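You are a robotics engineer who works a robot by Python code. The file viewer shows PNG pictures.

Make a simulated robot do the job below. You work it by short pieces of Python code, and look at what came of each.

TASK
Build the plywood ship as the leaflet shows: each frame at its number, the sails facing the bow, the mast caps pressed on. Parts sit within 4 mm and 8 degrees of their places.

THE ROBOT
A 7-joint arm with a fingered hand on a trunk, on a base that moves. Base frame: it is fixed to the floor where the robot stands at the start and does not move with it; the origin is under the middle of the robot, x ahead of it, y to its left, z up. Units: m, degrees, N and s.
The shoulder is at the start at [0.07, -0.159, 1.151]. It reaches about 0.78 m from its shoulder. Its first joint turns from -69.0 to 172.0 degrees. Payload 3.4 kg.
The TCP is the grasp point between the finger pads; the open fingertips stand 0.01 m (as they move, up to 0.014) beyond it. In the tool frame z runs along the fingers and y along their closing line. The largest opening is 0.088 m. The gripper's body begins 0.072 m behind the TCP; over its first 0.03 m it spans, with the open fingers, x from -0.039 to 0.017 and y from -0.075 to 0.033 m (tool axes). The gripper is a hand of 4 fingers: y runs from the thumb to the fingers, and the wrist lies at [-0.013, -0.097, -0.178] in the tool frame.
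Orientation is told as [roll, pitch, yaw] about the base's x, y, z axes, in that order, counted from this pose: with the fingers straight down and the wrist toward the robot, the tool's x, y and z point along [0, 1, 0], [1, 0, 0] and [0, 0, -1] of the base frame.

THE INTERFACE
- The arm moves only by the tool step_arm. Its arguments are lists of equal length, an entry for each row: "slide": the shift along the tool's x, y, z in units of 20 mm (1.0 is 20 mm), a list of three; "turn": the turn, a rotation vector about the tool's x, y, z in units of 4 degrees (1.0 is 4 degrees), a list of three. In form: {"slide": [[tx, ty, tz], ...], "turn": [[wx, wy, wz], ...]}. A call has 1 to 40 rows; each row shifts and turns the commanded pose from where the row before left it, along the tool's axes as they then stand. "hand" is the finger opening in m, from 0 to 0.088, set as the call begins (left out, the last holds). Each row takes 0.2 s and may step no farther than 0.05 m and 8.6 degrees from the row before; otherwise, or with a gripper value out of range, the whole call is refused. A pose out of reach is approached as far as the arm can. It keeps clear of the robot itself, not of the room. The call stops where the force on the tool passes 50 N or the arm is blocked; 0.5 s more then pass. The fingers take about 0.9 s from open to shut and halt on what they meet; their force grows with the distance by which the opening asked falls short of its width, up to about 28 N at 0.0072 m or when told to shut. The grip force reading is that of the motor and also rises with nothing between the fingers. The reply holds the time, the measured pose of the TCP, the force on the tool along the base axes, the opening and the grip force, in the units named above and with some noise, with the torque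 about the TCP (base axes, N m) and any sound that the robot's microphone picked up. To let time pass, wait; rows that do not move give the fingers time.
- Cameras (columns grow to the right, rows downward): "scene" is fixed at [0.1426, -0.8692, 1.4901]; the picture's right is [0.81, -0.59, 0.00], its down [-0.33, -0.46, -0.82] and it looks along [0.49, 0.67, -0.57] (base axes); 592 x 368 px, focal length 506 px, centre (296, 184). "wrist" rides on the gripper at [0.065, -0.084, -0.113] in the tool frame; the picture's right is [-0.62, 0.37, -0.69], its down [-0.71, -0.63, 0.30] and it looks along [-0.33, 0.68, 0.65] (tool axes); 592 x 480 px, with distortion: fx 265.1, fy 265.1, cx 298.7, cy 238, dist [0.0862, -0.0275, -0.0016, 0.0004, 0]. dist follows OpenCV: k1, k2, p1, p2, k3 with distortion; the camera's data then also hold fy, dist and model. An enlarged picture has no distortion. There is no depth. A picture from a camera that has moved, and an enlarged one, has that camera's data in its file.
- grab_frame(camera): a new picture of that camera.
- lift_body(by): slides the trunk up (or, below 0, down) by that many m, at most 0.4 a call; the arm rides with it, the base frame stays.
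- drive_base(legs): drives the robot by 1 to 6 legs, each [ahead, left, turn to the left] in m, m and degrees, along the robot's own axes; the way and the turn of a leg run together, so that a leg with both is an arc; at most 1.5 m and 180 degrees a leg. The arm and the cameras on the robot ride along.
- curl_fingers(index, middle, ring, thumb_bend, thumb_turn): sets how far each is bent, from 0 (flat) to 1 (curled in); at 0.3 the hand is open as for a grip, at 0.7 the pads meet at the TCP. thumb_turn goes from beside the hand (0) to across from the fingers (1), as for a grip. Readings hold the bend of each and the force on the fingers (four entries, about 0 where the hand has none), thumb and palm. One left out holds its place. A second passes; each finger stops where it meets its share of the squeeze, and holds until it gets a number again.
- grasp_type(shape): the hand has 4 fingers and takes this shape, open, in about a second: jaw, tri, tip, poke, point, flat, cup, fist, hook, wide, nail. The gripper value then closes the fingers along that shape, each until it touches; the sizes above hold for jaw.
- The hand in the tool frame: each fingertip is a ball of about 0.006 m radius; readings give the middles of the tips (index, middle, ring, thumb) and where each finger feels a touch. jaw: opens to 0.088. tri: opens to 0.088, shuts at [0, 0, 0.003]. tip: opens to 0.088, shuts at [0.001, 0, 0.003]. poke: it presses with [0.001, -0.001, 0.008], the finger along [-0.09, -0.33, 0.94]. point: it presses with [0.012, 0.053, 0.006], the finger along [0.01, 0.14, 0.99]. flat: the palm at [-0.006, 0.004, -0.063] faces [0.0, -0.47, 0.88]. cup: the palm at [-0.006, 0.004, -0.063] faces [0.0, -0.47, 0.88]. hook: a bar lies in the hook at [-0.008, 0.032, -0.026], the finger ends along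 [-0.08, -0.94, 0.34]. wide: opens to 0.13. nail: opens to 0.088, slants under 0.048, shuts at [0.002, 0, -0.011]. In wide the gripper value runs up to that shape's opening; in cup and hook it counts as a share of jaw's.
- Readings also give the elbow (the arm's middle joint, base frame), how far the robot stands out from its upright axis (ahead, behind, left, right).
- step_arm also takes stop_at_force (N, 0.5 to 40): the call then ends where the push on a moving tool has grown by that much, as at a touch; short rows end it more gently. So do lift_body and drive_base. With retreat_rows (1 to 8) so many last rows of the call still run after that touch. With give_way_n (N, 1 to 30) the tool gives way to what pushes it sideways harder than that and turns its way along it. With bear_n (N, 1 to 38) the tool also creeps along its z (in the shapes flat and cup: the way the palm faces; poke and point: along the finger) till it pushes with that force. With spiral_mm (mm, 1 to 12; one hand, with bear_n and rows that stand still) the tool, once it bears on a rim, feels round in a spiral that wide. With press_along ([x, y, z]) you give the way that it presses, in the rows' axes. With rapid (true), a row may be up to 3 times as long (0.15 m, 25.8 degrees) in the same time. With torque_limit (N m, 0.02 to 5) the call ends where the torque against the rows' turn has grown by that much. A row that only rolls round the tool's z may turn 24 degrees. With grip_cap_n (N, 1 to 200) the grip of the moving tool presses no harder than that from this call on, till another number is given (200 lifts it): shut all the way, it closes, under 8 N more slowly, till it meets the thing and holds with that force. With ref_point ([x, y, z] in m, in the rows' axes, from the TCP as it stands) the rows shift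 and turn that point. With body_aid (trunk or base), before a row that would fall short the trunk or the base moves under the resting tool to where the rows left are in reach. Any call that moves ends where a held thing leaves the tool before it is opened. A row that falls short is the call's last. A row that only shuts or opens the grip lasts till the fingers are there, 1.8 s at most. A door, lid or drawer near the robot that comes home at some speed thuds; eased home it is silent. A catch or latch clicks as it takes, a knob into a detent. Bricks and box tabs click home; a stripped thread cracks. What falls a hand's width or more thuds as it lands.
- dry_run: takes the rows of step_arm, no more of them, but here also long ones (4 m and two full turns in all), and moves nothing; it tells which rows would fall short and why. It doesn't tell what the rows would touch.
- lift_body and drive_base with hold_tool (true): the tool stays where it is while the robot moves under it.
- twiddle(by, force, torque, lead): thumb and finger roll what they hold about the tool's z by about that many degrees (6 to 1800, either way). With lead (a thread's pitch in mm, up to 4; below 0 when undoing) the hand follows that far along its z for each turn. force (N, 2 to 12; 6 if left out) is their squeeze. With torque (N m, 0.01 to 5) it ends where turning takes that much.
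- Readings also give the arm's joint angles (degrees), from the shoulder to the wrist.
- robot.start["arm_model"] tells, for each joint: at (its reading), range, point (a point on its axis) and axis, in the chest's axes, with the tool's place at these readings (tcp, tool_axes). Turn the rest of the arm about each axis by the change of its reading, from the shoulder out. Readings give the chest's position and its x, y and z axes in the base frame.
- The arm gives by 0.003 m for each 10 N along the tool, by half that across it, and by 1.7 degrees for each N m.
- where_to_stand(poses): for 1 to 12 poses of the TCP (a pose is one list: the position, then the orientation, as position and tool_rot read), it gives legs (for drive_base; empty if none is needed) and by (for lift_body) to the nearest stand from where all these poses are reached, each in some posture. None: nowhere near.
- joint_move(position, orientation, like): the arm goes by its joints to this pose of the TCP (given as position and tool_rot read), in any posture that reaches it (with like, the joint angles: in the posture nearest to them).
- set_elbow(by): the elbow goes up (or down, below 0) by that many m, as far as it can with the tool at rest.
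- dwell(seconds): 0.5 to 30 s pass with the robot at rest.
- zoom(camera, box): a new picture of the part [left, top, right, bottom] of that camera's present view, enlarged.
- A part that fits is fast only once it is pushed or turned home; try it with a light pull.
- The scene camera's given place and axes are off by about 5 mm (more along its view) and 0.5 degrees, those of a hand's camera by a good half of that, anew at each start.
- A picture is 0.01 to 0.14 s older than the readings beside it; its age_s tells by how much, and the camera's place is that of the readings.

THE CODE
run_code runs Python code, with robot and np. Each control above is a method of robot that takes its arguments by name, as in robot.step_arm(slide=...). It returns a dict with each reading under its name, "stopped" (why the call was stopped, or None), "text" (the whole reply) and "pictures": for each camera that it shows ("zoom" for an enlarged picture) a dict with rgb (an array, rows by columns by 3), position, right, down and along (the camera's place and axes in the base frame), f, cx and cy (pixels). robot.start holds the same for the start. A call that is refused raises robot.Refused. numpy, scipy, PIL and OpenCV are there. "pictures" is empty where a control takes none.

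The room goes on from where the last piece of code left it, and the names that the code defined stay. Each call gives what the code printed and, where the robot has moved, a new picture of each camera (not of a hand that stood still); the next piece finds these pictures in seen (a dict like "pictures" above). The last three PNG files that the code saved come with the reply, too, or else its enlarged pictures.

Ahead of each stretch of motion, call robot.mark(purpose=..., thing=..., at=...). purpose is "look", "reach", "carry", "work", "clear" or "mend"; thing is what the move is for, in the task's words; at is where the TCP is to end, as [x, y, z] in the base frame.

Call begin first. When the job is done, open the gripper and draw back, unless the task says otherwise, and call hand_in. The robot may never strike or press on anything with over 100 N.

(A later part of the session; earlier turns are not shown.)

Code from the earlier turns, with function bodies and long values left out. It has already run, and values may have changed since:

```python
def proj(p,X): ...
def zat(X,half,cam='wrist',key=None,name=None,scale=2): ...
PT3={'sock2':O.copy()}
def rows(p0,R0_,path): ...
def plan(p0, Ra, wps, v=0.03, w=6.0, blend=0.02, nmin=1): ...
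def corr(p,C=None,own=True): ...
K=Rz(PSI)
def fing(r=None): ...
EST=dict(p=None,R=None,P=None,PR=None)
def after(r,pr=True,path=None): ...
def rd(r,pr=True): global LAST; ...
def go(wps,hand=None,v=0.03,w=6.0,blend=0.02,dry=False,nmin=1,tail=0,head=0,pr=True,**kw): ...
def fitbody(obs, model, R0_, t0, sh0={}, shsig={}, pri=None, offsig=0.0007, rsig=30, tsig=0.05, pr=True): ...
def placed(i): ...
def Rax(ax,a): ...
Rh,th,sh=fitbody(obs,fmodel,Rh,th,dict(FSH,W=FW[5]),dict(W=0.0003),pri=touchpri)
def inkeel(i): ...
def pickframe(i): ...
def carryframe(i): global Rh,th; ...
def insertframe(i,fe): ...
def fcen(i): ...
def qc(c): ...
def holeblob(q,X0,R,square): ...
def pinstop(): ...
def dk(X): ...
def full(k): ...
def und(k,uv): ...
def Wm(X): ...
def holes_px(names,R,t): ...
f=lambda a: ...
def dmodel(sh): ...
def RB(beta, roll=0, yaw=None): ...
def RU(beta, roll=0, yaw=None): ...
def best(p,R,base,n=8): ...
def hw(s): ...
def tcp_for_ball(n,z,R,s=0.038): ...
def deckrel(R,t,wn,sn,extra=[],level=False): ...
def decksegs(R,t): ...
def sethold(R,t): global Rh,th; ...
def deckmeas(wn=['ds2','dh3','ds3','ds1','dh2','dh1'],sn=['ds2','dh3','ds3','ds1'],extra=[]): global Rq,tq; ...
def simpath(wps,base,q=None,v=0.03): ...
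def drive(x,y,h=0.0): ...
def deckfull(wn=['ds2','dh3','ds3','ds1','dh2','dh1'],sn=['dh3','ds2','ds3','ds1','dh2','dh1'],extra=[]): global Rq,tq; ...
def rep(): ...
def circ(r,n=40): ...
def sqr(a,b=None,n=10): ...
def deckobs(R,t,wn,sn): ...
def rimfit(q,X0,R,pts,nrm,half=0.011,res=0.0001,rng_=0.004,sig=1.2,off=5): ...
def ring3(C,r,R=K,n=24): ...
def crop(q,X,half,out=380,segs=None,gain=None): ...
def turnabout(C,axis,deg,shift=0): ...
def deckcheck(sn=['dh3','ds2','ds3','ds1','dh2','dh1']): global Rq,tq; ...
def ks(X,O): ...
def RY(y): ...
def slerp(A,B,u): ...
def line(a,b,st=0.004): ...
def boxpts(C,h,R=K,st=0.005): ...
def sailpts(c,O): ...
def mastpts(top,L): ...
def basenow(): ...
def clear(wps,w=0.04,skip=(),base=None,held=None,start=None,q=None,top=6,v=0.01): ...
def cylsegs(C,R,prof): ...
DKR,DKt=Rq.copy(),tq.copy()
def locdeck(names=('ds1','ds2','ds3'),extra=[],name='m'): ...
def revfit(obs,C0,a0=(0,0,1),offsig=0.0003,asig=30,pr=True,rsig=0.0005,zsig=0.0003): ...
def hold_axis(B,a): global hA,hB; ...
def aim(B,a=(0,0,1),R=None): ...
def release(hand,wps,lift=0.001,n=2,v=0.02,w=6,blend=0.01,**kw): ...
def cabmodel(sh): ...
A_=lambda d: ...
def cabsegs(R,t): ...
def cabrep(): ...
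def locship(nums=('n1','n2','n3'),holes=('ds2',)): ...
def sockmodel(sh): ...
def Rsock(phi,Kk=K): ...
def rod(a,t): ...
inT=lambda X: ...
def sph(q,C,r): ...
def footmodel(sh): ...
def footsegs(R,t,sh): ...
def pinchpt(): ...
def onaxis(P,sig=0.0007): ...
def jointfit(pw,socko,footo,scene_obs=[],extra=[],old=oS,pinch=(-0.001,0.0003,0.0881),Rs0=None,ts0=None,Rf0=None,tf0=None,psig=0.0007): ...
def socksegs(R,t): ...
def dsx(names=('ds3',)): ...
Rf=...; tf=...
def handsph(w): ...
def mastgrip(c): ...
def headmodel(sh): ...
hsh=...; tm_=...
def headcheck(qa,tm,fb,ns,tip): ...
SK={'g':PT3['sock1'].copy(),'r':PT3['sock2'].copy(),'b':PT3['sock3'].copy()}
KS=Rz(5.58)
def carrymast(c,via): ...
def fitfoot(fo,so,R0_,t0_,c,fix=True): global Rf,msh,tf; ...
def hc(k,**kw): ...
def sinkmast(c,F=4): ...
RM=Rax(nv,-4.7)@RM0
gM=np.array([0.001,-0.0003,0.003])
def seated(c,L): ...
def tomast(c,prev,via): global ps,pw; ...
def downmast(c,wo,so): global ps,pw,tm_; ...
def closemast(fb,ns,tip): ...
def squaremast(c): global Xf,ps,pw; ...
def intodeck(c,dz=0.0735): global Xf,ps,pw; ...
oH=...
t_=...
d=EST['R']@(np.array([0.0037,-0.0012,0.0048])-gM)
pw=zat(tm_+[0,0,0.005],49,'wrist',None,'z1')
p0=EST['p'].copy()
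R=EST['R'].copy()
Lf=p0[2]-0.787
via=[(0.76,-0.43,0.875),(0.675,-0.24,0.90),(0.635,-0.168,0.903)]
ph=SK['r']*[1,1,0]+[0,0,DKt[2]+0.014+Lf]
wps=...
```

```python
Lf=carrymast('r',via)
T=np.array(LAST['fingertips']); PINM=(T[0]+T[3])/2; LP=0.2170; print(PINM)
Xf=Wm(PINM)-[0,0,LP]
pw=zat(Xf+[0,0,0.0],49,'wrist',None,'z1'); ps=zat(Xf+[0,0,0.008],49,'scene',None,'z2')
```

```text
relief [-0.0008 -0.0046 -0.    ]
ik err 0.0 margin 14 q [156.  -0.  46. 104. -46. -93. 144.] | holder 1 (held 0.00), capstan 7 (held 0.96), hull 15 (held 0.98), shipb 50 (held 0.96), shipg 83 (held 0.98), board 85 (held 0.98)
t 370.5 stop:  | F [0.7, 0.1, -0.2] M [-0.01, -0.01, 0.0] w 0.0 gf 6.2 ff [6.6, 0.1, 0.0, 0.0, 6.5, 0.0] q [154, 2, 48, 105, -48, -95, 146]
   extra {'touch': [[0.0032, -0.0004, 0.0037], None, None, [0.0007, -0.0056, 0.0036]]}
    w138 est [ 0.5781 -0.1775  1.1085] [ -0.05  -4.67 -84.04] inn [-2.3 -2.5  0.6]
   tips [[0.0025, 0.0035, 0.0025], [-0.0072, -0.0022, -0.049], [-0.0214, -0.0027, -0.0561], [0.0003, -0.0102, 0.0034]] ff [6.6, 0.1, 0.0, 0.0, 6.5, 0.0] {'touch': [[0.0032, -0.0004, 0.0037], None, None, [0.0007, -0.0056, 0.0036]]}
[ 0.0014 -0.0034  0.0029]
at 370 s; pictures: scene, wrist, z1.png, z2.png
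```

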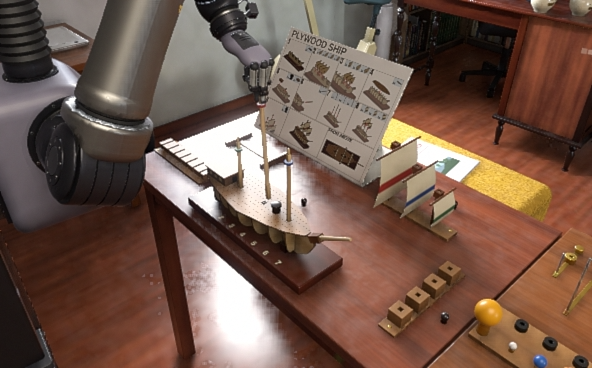

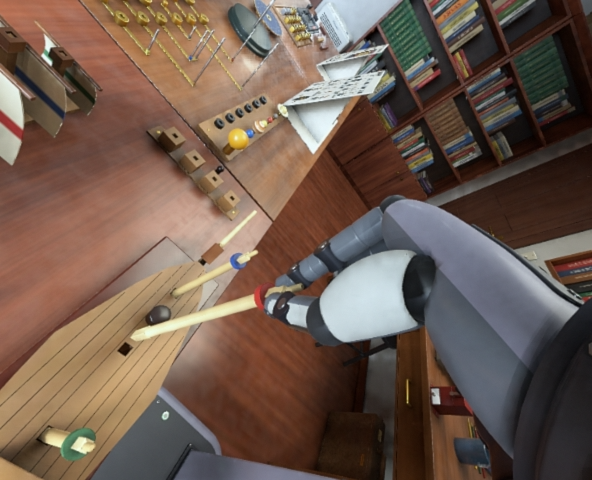

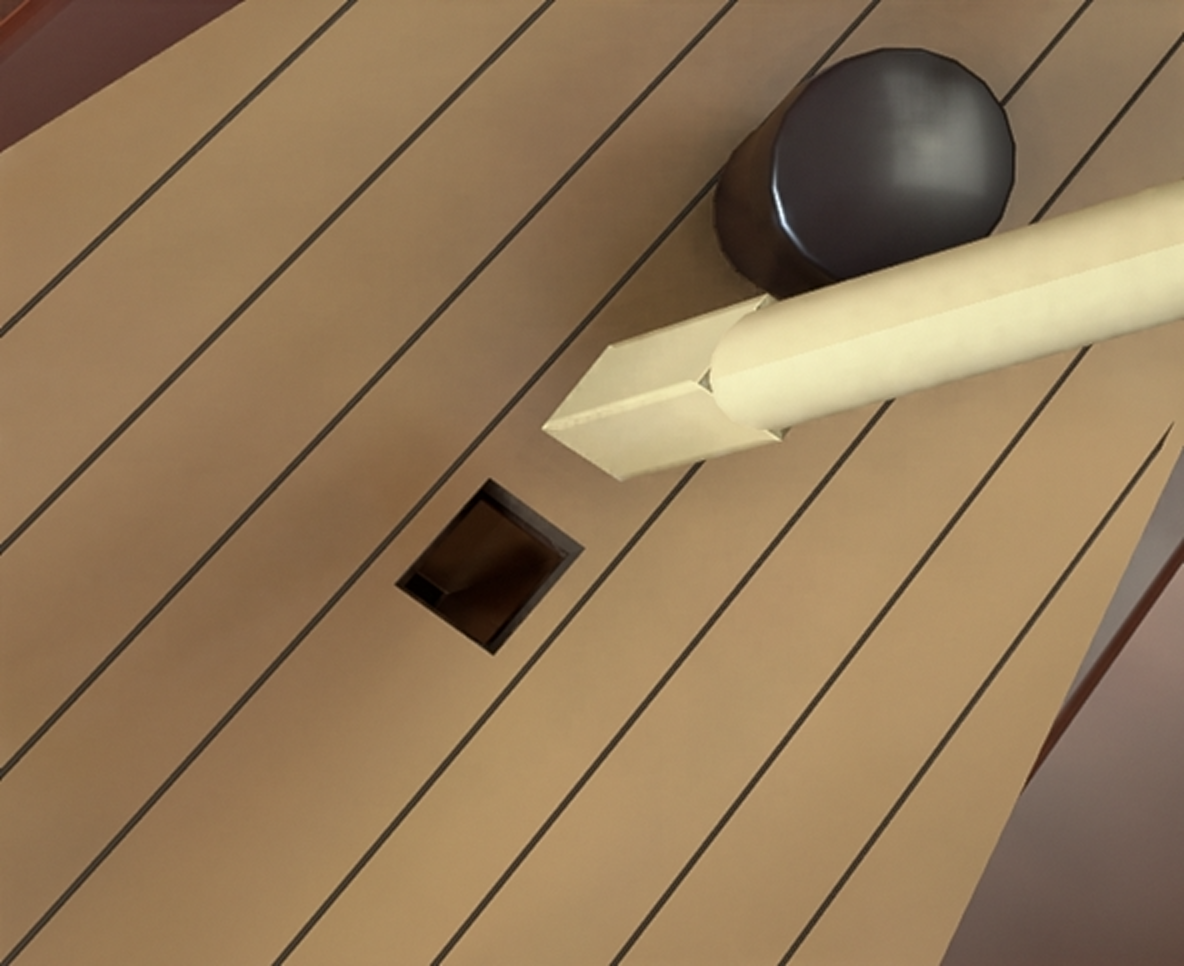

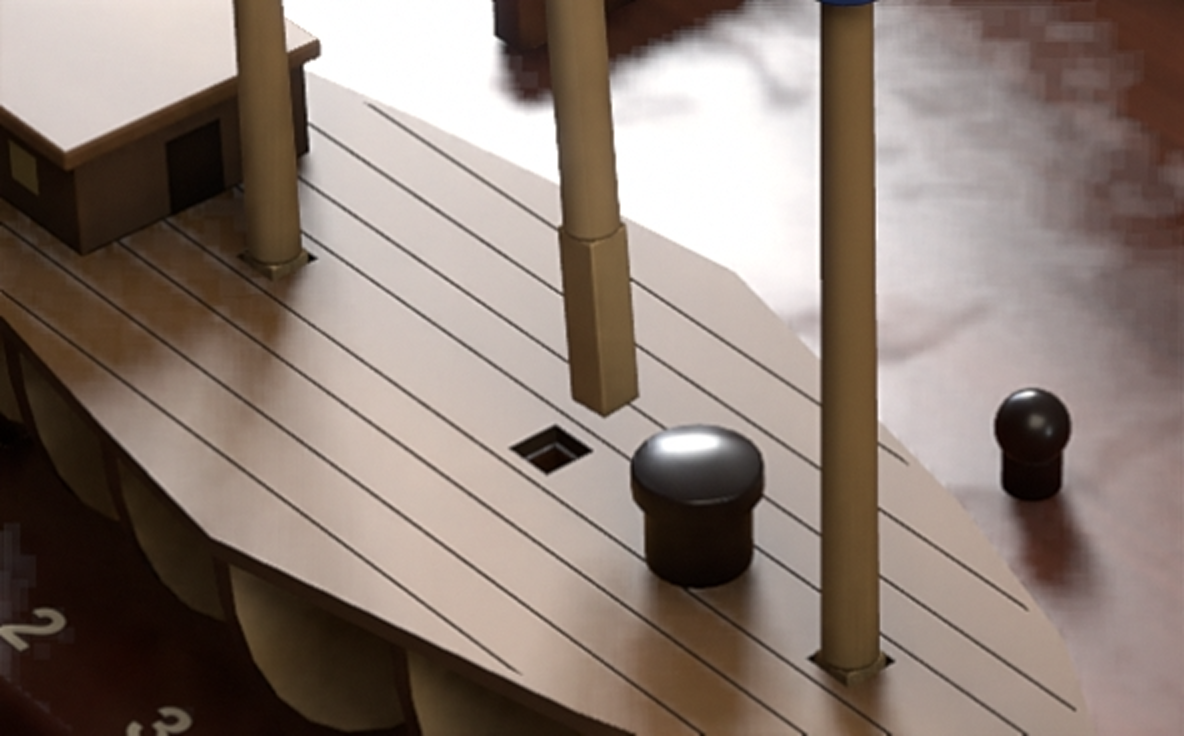

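```python
pa=zat(PT3['kds1'],49,'wrist',None,'z1'); pb=zat(PT3['kds3'],49,'wrist',None,'z2')
for k_,p_ in(('ds1',pa),('ds3',pb),('ds2',pw)):
    print(k_,{c:proj(corr(p_),PT3['k'+k_+c]).round() for c in('fb','fs','ns','nb')})
```

```text
Traceback (most recent call last):
  File "code192", line 3, in <module>
    print(k_,{c:proj(corr(p_),PT3['k'+k_+c]).round() for c in('fb','fs','ns','nb')})
                              ~~~^^^^^^^^^^
KeyError: 'kds1fb'
at 370 s; pictures: z1.png, z2.png
```

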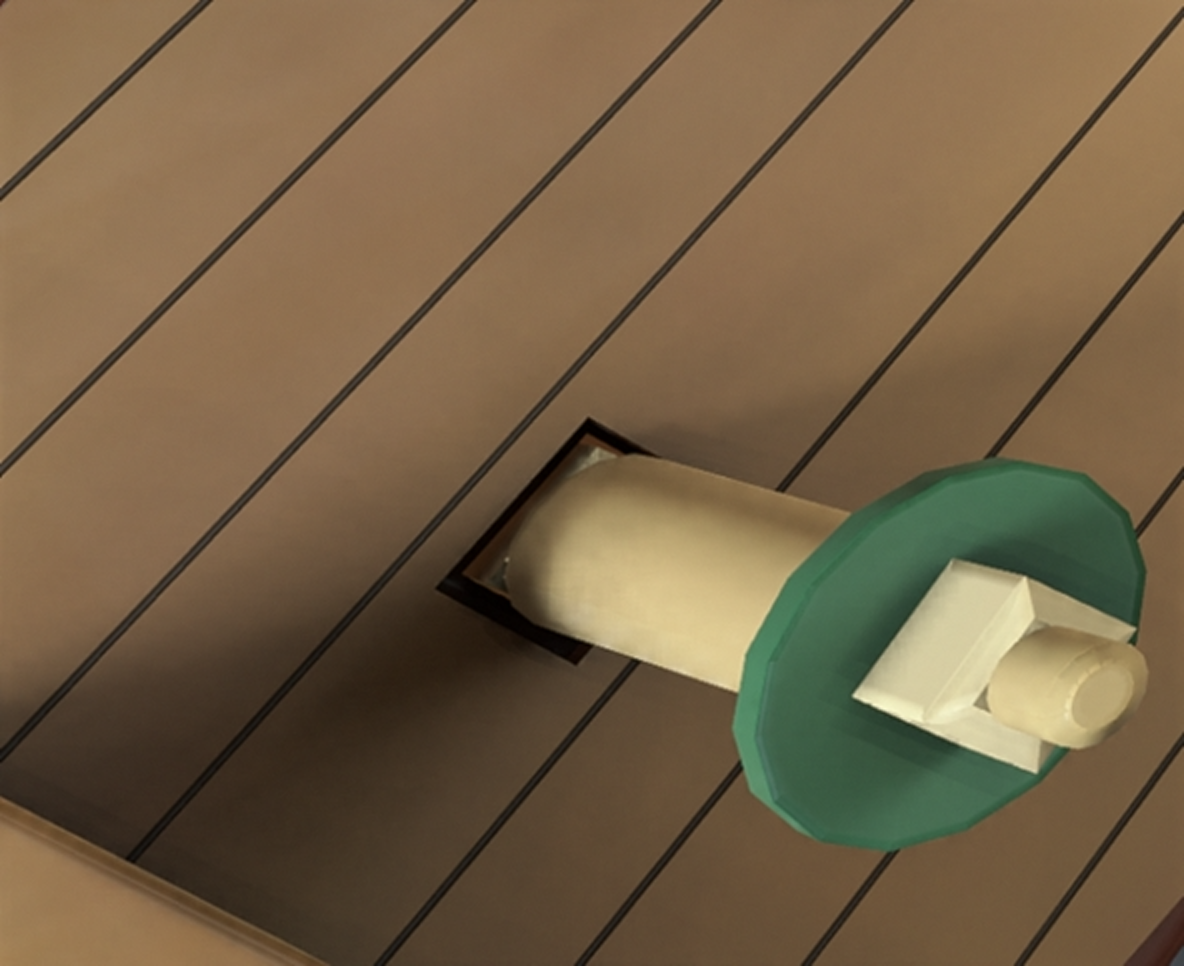

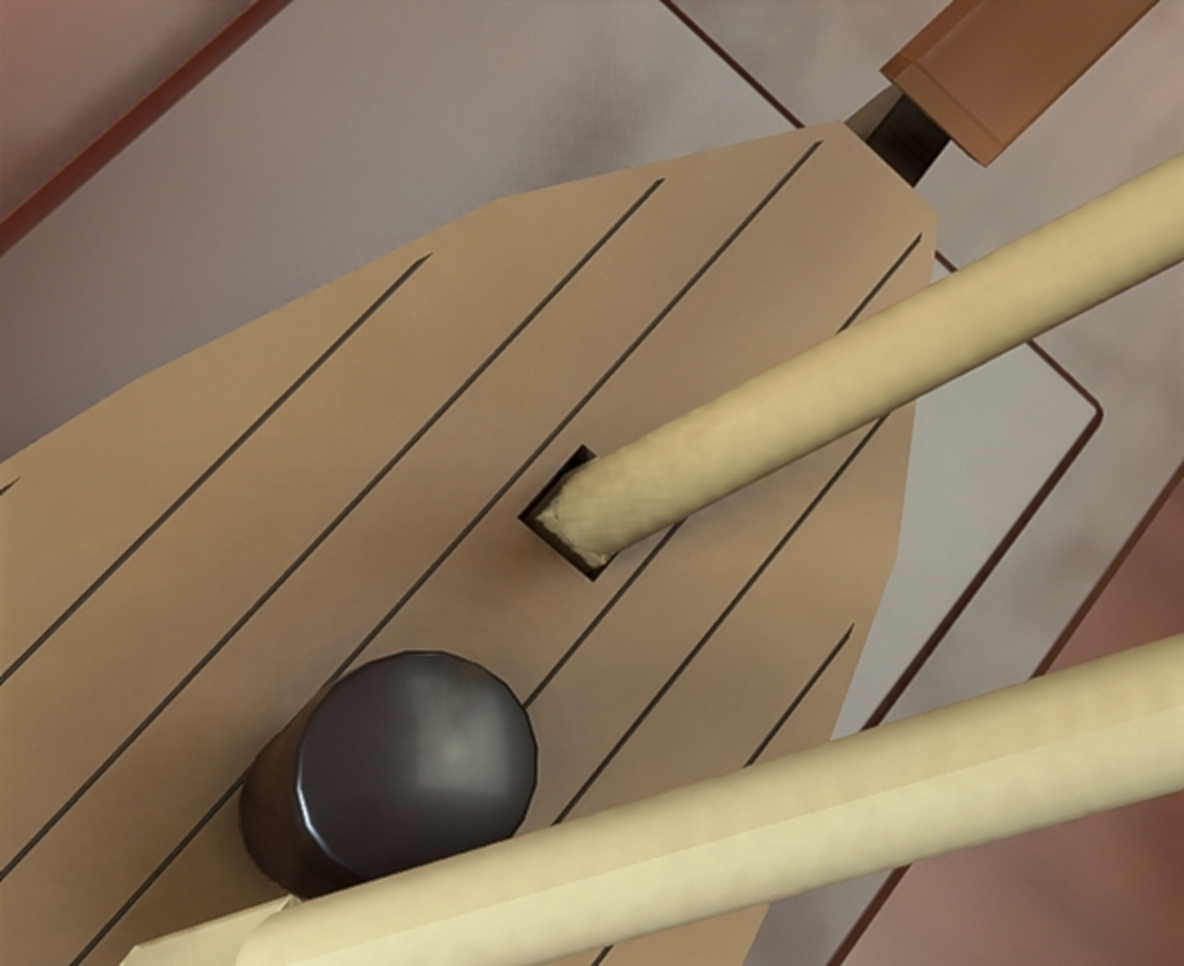

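```python
print([k for k in PT3 if 'ds' in k])
def hc2(k,p,**kw): return [(k+n,p,np.array(uv,float)) for n,uv in kw.items()]
ex=hc2('ds2',pw,fb=(490,478),fs=(394,585),ns=(494,656),nb=(585,548))+hc2('ds1',pa,fb=(588,416),fs=(435,588),ns=(578,666))+hc2('ds3',pb,fb=(583,444),fs=(518,517),ns=(594,582))
locdeck((),extra=ex,name=None)
fitfoot(dict(Tfs=(698,382),Bfs=(542,428),Tfb=(767,294),Bfb=(611,345),Tns=(781,440),Bns=(621,481)),dict(Tnb=(594,245),Tns=(558,227),Tfb=(626,225),Bnb=(604,416),Bns=(571,397),Bfb=(638,396)),KS,Xf,'r')
```

```text
['ds1', 'ds2', 'ds3', 'kds1', 'kds2', 'kds3', 'ds1nb', 'ds1ns', 'ds1fb', 'ds1fs', 'ds2nb', 'ds2ns', 'ds2fb', 'ds2fs', 'ds3nb', 'ds3ns', 'ds3fb', 'ds3fs']

locate d [-0.49 -0.75  0.09] rot [-0.06  0.04  0.01] res [0.2 0.5 0.5 0.2 1.  0.6 0.7 0.2 0.1 0.1]
fit t [ 584.46 -181.41  889.07] sd [0.11 0.13 0.31] drot [-1.64 -1.39  3.2 ] sd [0.14 0.14 0.79] off [-0.  0.  0.] {'a': np.float64(3.97), 'L': np.float64(34.59)} rms 0.51 max 1.7
foot vs socket [  3.93 -10.18  18.78] rot [-1.76 -1.22  3.2 ] pinch vs socket [ -1.2  -3.3 235.1] LP 216.5
in hand th [  6.9 -14.2 219.1] rv [-176.99    4.25    2.2 ]
at 370 s; pictures: none, as the robot has not moved
```

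```python
squaremast('r')
```

```text
t 371.9 stop:  | F [0.1, -0.7, -0.4] M [0.01, 0.02, -0.01] w 0.0 gf 6.0 ff [6.2, 0.0, 0.1, 0.1, 6.2, 0.0] q [152, 1, 47, 103, -46, -95, 147]
   extra {'touch': [[0.0023, 0.0001, 0.0032], None, None, [0.001, -0.0055, 0.003]]}
    w139 est [ 0.5782 -0.1745  1.0982] [ -1.32  -2.97 -87.13] inn [0.9 0.1 0.1]
   tips [[0.0024, 0.0044, 0.0029], [-0.0072, -0.0022, -0.049], [-0.0214, -0.0027, -0.0561], [0.0003, -0.0102, 0.0034]] ff [6.2, 0.0, 0.1, 0.1, 6.2, 0.0] {'touch': [[0.0023, 0.0001, 0.0032], None, None, [0.001, -0.0055, 0.003]]}
at 372 s; pictures: scene, wrist, z1.png, z2.png
```

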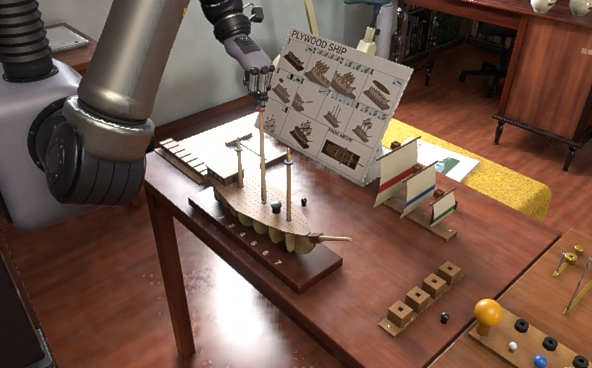

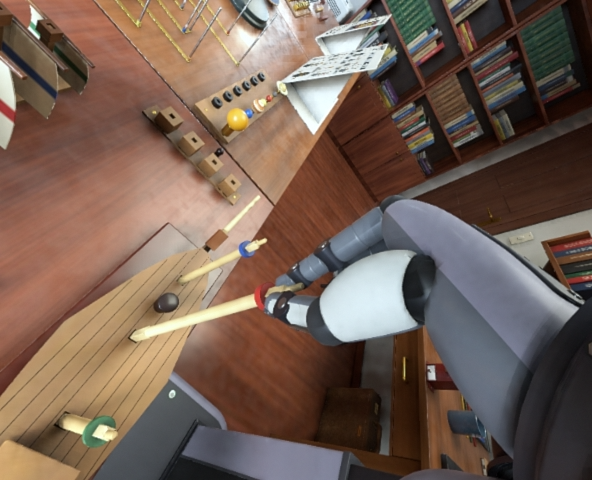

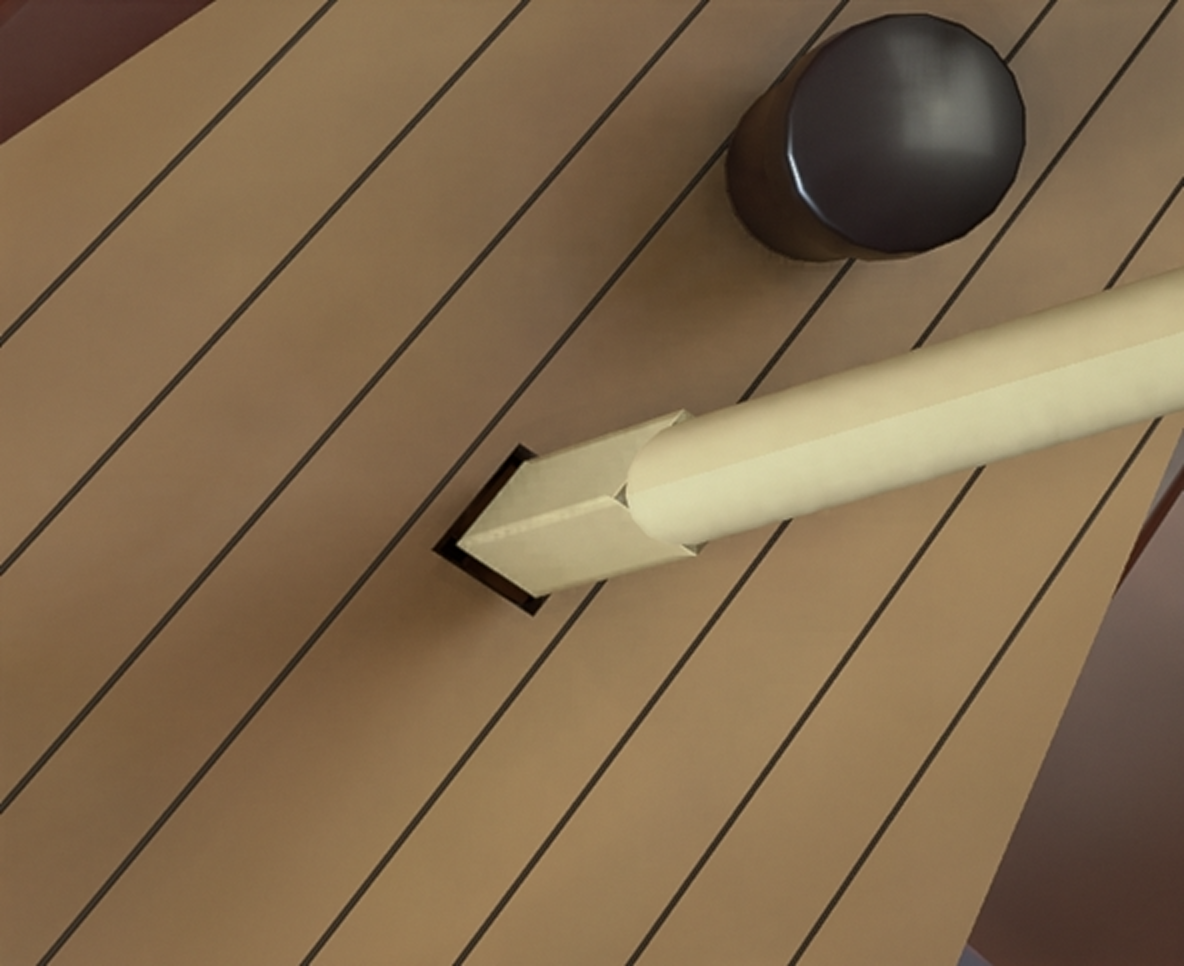

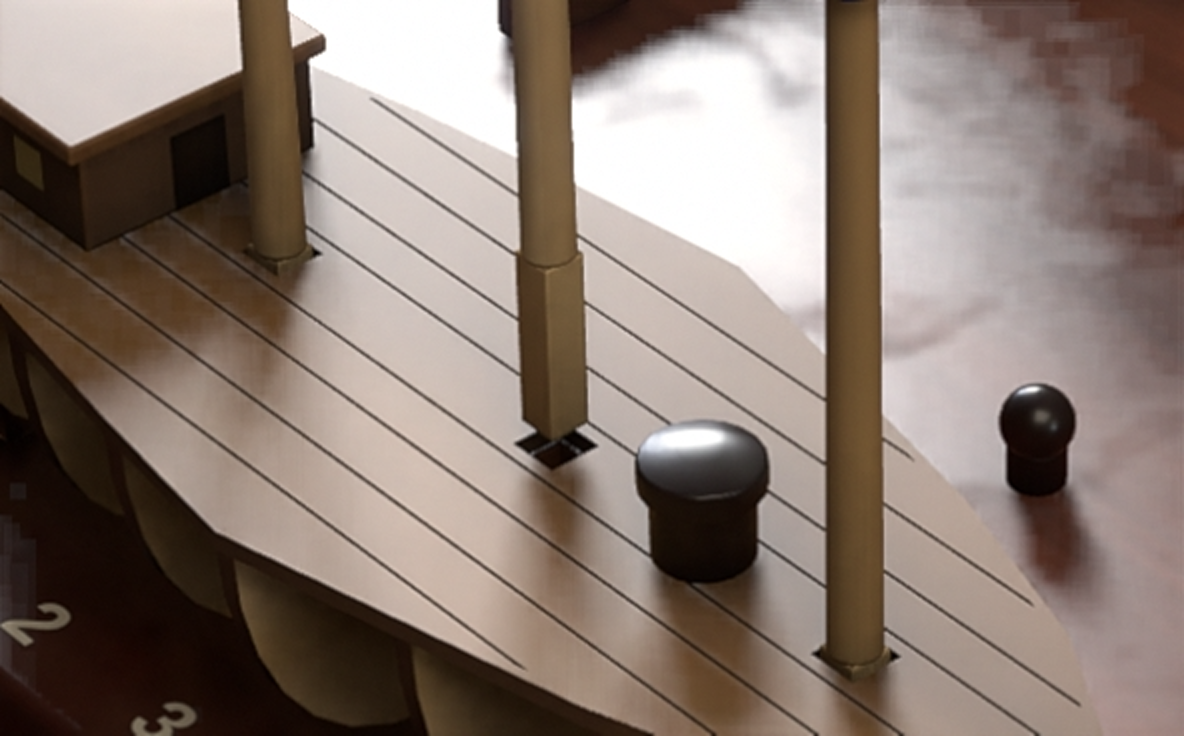

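```python
T=np.array(LAST['fingertips']); PINM=(T[0]+T[3])/2; LP=0.2165
locdeck((),extra=hc('ds2',fb=(521,443),fs=(431,549),ns=(534,617)),name=None)
fitfoot(dict(Tfs=(614,497),Bfs=(456,543),Tfb=(683,409),Bfb=(526,461),Tns=(697,556),Bns=(537,598)),dict(Tnb=(548,271),Tns=(516,253),Tfb=(583,253),Bnb=(553,440),Bns=(523,421),Bfb=(588,421)),KS,Xf,'r')
```

```text
locate d [ 0.44  0.6  -0.31] rot [ 0.05 -0.03  0.  ] res [0.6 0.5 0.5]
fit t [ 580.62 -170.43  878.35] sd [0.12 0.12 0.32] drot [ 0.22 -0.14  0.14] sd [0.14 0.14 0.78] off [-0.   0.1  0. ] {'a': np.float64(3.98), 'L': np.float64(34.69)} rms 0.51 max 1.0
foot vs socket [1.17 1.12 8.06] rot [ 0.21 -0.16  0.14] pinch vs socket [  0.2   0.5 224.2] LP 216.2
in hand th [  7.1 -14.6 218.9] rv [-176.83    4.44    2.34]
at 372 s; pictures: none, as the robot has not moved
```

```python
sinkmast('r',3.0)
pw=zat(SK['r']+[0,0,0.012],49,'wrist',None,'z1'); ps=zat(SK['r']+[0,0,0.012],49,'scene',None,'z2')
```

```text
t 374.4 stop: stopped in row 10: the force on the tool changed by as much as was asked; the commanded po | F [0.1, 0.1, 1.7] M [0.02, 0.01, 0.01] w 0.0 gf 6.2 ff [6.9, 0.1, 0.0, 0.0, 7.0, 0.0] q [152, 1, 47, 104, -46, -93, 148]
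   extra {'touch': [[0.0008, 0.0008, 0.0034], None, None, [0.001, -0.0048, 0.0035]]}
    w140 est [ 0.5777 -0.1752  1.0913] [ -1.25  -2.93 -87.11] inn [0.4 0.1 0. ]
   tips [[0.0004, 0.0041, 0.0041], [-0.0072, -0.0022, -0.049], [-0.0214, -0.0027, -0.0561], [0.0008, -0.0089, 0.0033]] ff [6.9, 0.1, 0.0, 0.0, 7.0, 0.0] {'touch': [[0.0008, 0.0008, 0.0034], None, None, [0.001, -0.0048, 0.0035]]}
depth in socket -1.5
at 374 s; pictures: scene, wrist, z1.png, z2.png
```

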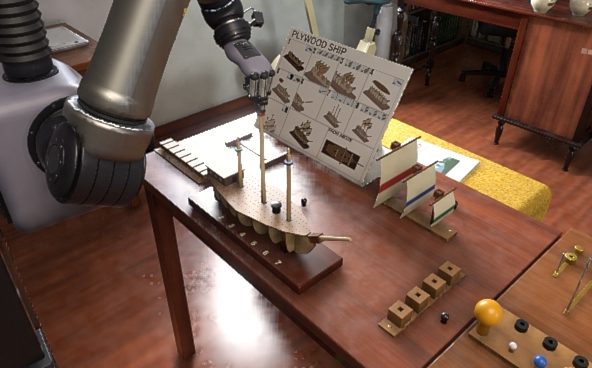

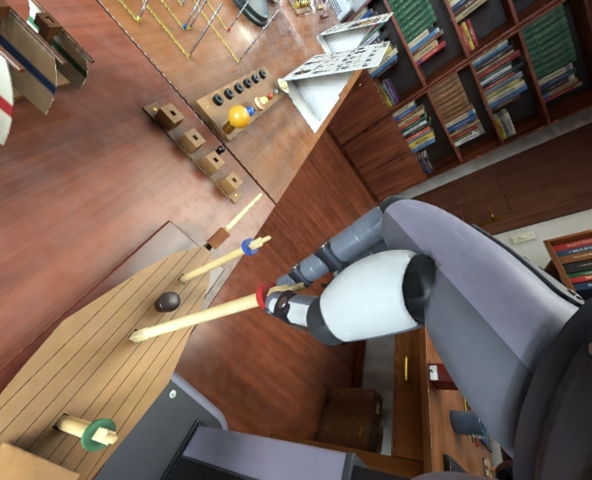

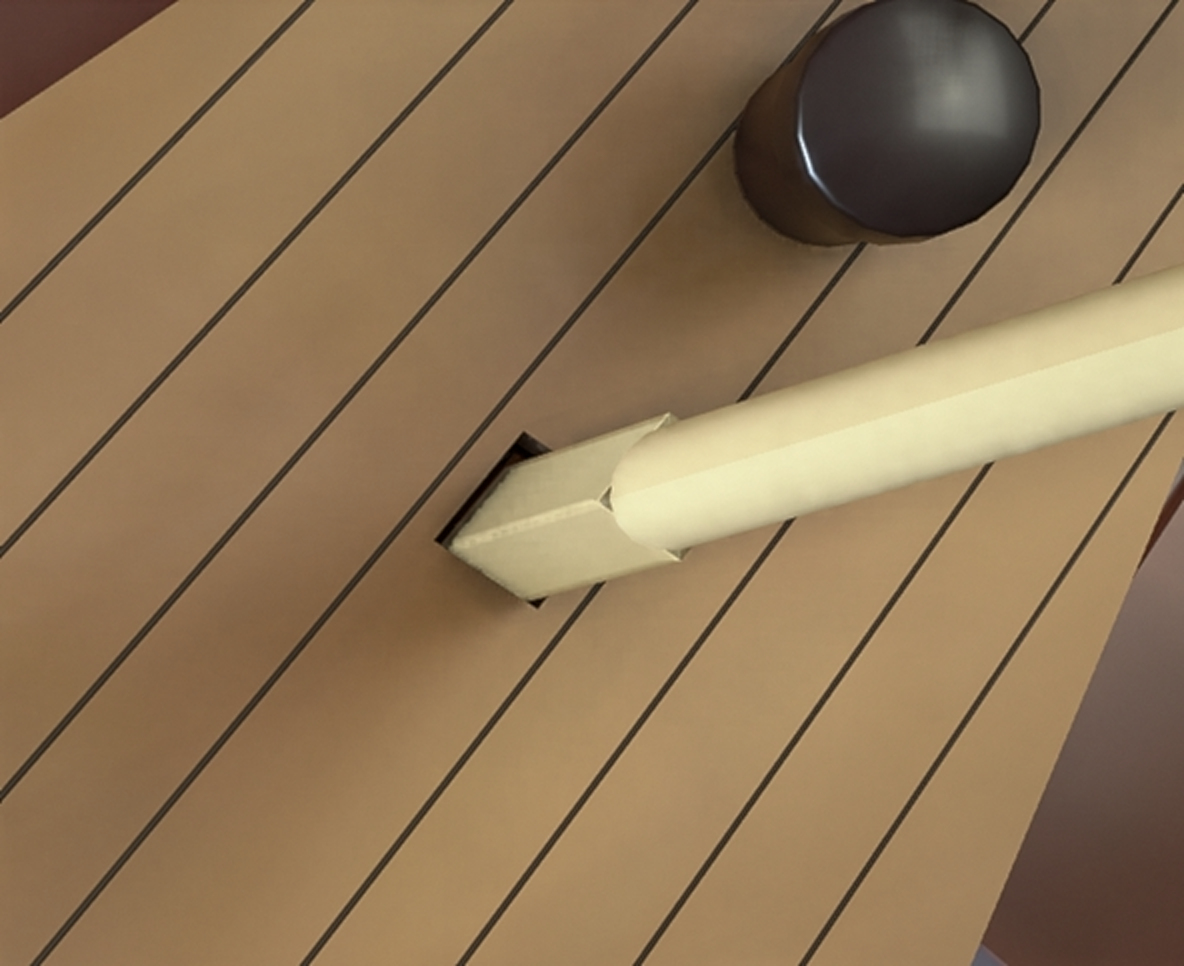

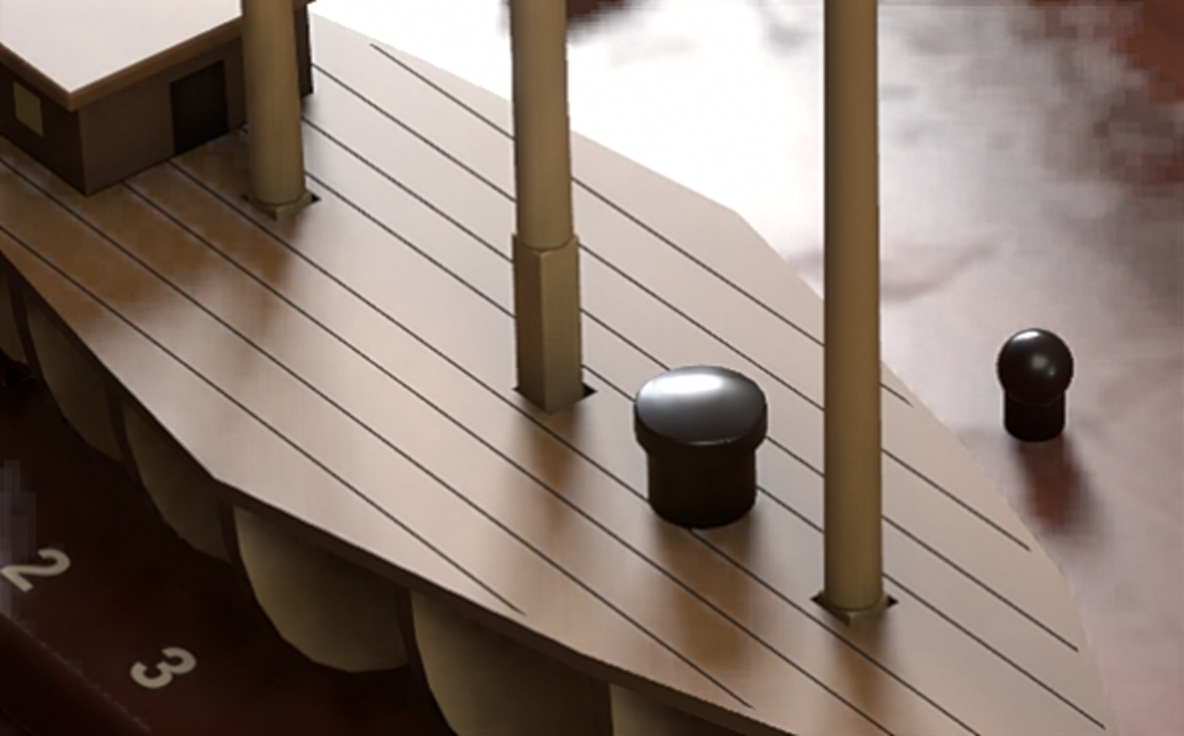

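```python
T=np.array(LAST['fingertips']); PINM=(T[0]+T[3])/2; LP=0.2160
locdeck((),extra=hc('ds2',fb=(524,431),fs=(435,540),ns=(538,609)),name=None)
fitfoot(dict(Tfs=(597,501),Tfb=(668,412),Bfb=(510,465),Tns=(682,561)),dict(Tnb=(543,253),Tns=(512,235),Tfb=(579,235)),KS,Wm(th),'r')
for c,k_ in zip('grb',('kds1','kds2','kds3')): print(c,ks(PT3[k_],SK[c]))
```

```text
locate d [-0.13 -0.02 -0.02] rot [-0.    0.01  0.  ] res [0.6 0.2 0.5]
fit t [ 579.87 -170.42  871.37] sd [0.16 0.17 0.37] drot [ 0.61 -0.43 -0.54] sd [0.17 0.17 0.99] off [-0.  0.  0.] {'a': np.float64(4.0), 'L': np.float64(34.7)} rms 0.58 max 1.1
foot vs socket [0.43 1.2  1.07] rot [ 0.57 -0.49 -0.54] pinch vs socket [ -1.8  -1.1 217.2] LP 216.1
in hand th [  7.4 -15.9 219.3] rv [-176.46    3.35    2.76]
g [0.5 0.2 3.8]
r [0.5 0.3 3.9]
b [0.5 0.4 3.9]
at 374 s; pictures: none, as the robot has not moved
```

```python
p0=EST['p'].copy(); d=KS@[-0.0001,-0.0006,0]
robot.mark(purpose='work',thing='red mast',at=(p0+d-[0,0,0.03]).round(4).tolist())
go([(p0+[0,0,0.0017],None),(p0+d+[0,0,0.0017],None)],v=0.0012,blend=0.0004); fing(); pinstop()
Xf=Wm(th); pw=zat(Xf+[0,0,0.01],49,'wrist',None,'z1'); ps=zat(Xf+[0,0,0.015],49,'scene',None,'z2')
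```

```text
t 375.9 stop:  | F [-0.5, -0.2, -0.6] M [0.04, -0.01, -0.04] w 0.0 gf 6.4 ff [6.7, 0.0, 0.0, 0.1, 6.7, 0.0] q [152, 1, 47, 104, -46, -93, 148]
   extra {'touch': [[0.0011, 0.0008, 0.0029], None, None, [0.0008, -0.0045, 0.0032]]}
    w141 est [ 0.5774 -0.1759  1.0927] [ -1.27  -2.94 -87.09] inn [-0.4 -0.9 -2.2]
   tips [[0.0004, 0.0041, 0.0041], [-0.0072, -0.0022, -0.049], [-0.0214, -0.0027, -0.0561], [0.0008, -0.0089, 0.0033]] ff [6.7, 0.0, 0.0, 0.1, 6.7, 0.0] {'touch': [[0.0011, 0.0008, 0.0029], None, None, [0.0008, -0.0045, 0.0032]]}
at 376 s; pictures: scene, wrist, z1.png, z2.png
```

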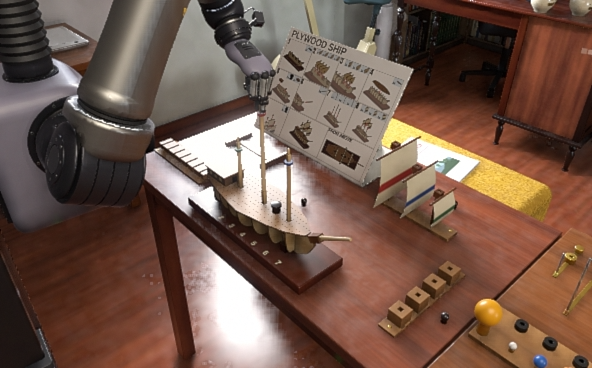

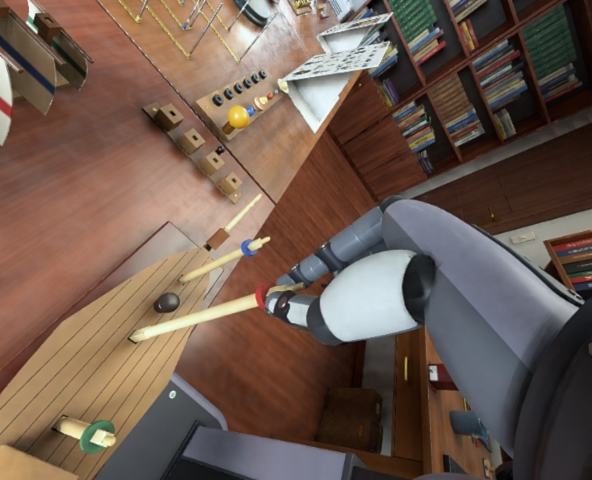

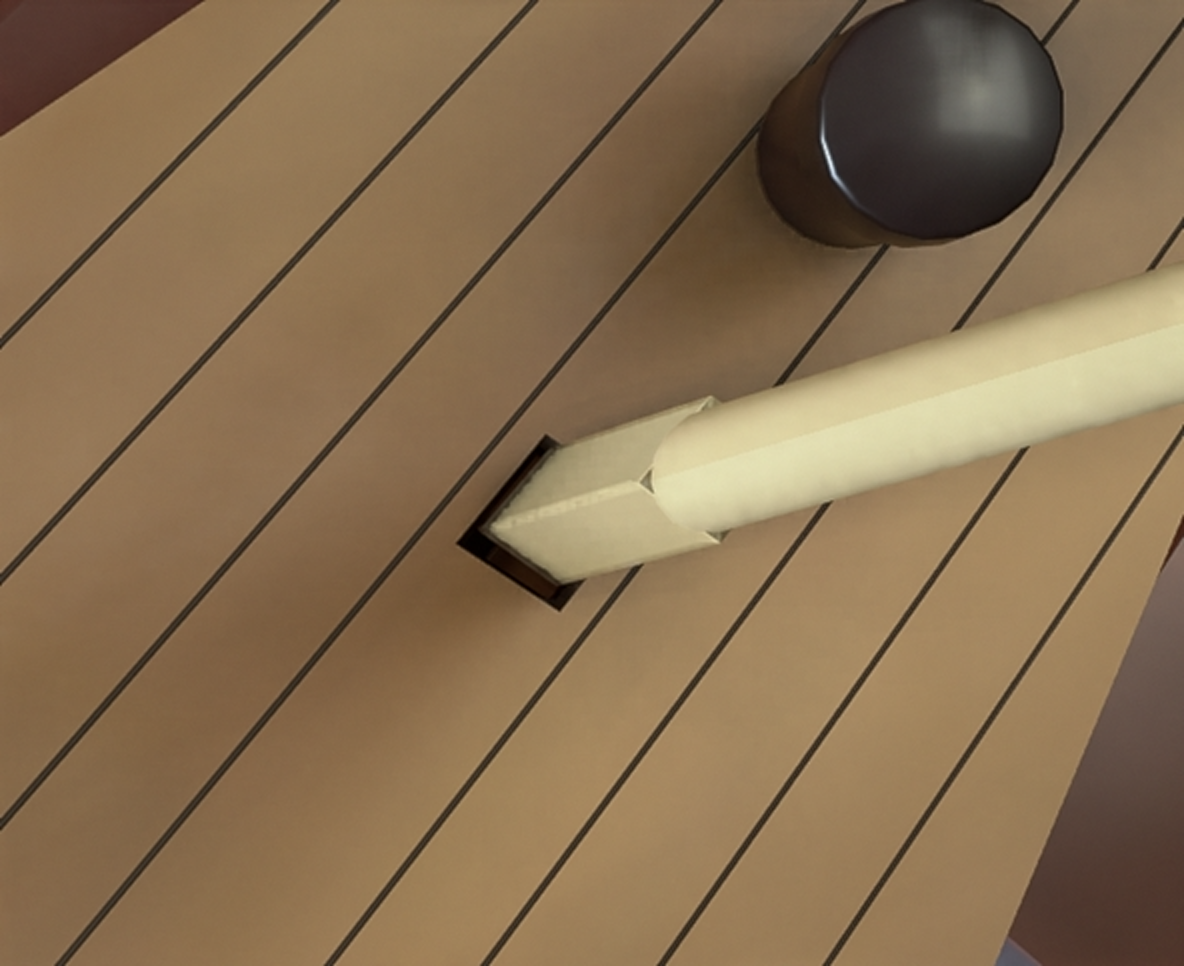

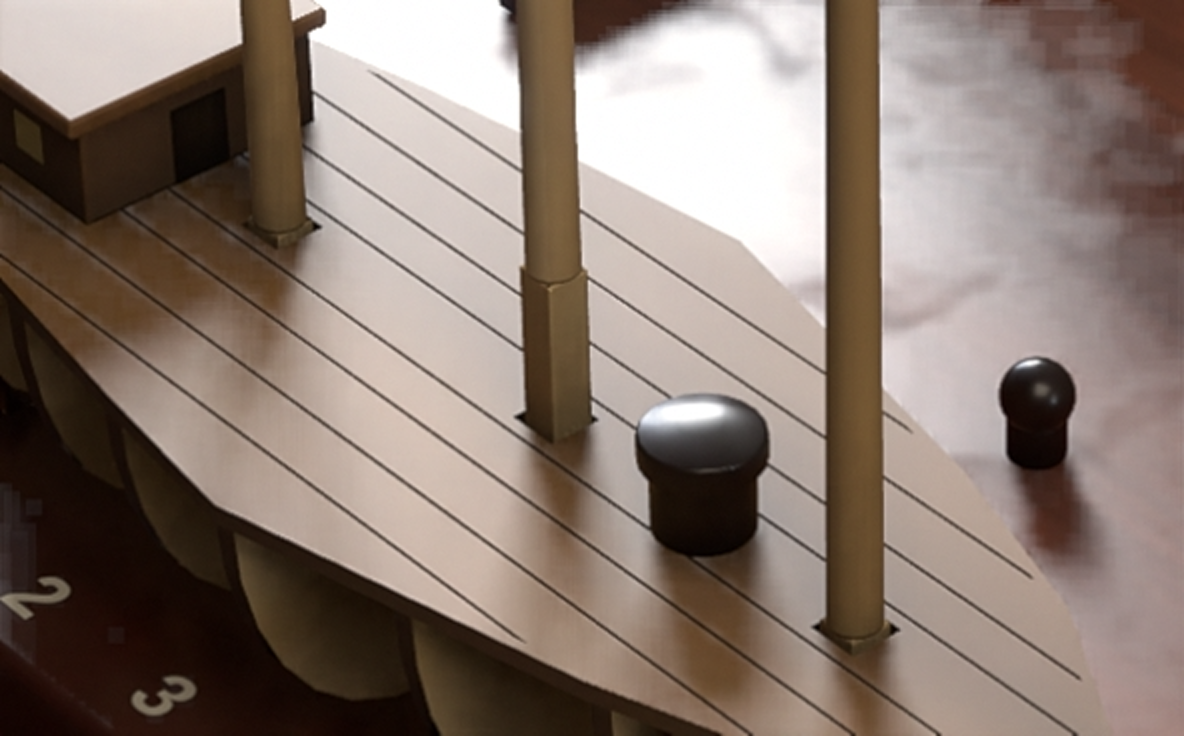

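```python
locdeck((),extra=hc('ds2',fb=(546,434),fs=(456,542),ns=(560,611)),name=None)
fitfoot(dict(Tfs=(639,482),Bfs=(488,527),Tfb=(710,395),Bfb=(557,446),Tns=(722,542),Bns=(567,583)),dict(Tnb=(552,286),Tns=(520,268),Tfb=(587,268)),KS,Wm(th),'r')
```

```text
locate d [ 0.35  0.03 -0.13] rot [ 0.   -0.03  0.  ] res [0.3 0.3 0.5]
fit t [ 579.61 -172.78  871.76] sd [0.13 0.14 0.37] drot [ 0.1  -0.18 -0.49] sd [0.15 0.15 0.82] off [ 0. -0.  0.] {'a': np.float64(4.0), 'L': np.float64(34.58)} rms 0.71 max 1.0
foot vs socket [-0.07 -1.12  1.47] rot [ 0.08 -0.19 -0.49] pinch vs socket [ -1.6  -1.8 218.5] LP 217.0
in hand th [  6.8 -14.3 220.3] rv [-176.95    3.4     2.3 ]
at 376 s; pictures: none, as the robot has not moved
```

```python
def sinkmast2(c,d,F=3):
    p0=EST['p'].copy(); R=EST['R'].copy(); e=(SK[c]-(tf+Rf[:,2]*LP))*[1,1,0]; h=tf[2]-SK[c][2]
    path=[(p0+d/2,R),(p0+d,R),(p0+d,R)]
    path+=plan(p0+d,R,[(p0+d+[0,0,-h-0.004],None)],0.0011,1,0.0005)
    w2=[(p0+e+[0,0,-h-0.011],None),(p0+e+[0,0,-h-0.036],None)]
    path+=plan(*path[-1],w2,0.004,1,0.001)[1:]; sl,tu=rows(p0,R,path)
    after(robot.step_arm(slide=sl,turn=tu,stop_at_force=F),True,path); fing(); pinstop(); print('depth in socket',round(1000*(SK[c][2]-Wm(th)[2]),1))
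sinkmast2('r',KS@[0.0002,0.0012,0],3.2)
pw=zat(SK['r']+[0,0,0.012],49,'wrist',None,'z1'); ps=zat(SK['r']+[0,0,0.012],49,'scene',None,'z2')
```

```text
t 380.4 stop: stopped in row 20: the force on the tool changed by as much as was asked; the commanded po | F [0.2, -0.4, 0.4] M [0.02, 0.01, -0.01] w 0.0 gf 6.2 ff [5.7, 0.1, 0.0, 0.1, 5.6, 0.0] q [150, -1, 46, 105, -47, -89, 150]
   extra {'touch': [[0.0024, 0.0007, 0.0035], None, None, [0.001, -0.006, 0.0033]]}
    w142 est [ 0.5784 -0.1742  1.061 ] [ -1.28  -2.96 -87.08] inn [-0.3  0.6  0. ]
   tips [[0.0017, 0.0036, 0.0029], [-0.0072, -0.0022, -0.049], [-0.0214, -0.0027, -0.0561], [0.0008, -0.0087, 0.0016]] ff [5.7, 0.1, 0.0, 0.1, 5.6, 0.0] {'touch': [[0.0024, 0.0007, 0.0035], None, None, [0.001, -0.006, 0.0033]]}
depth in socket 30.1
at 380 s; pictures: scene, wrist, z1.png, z2.png
```

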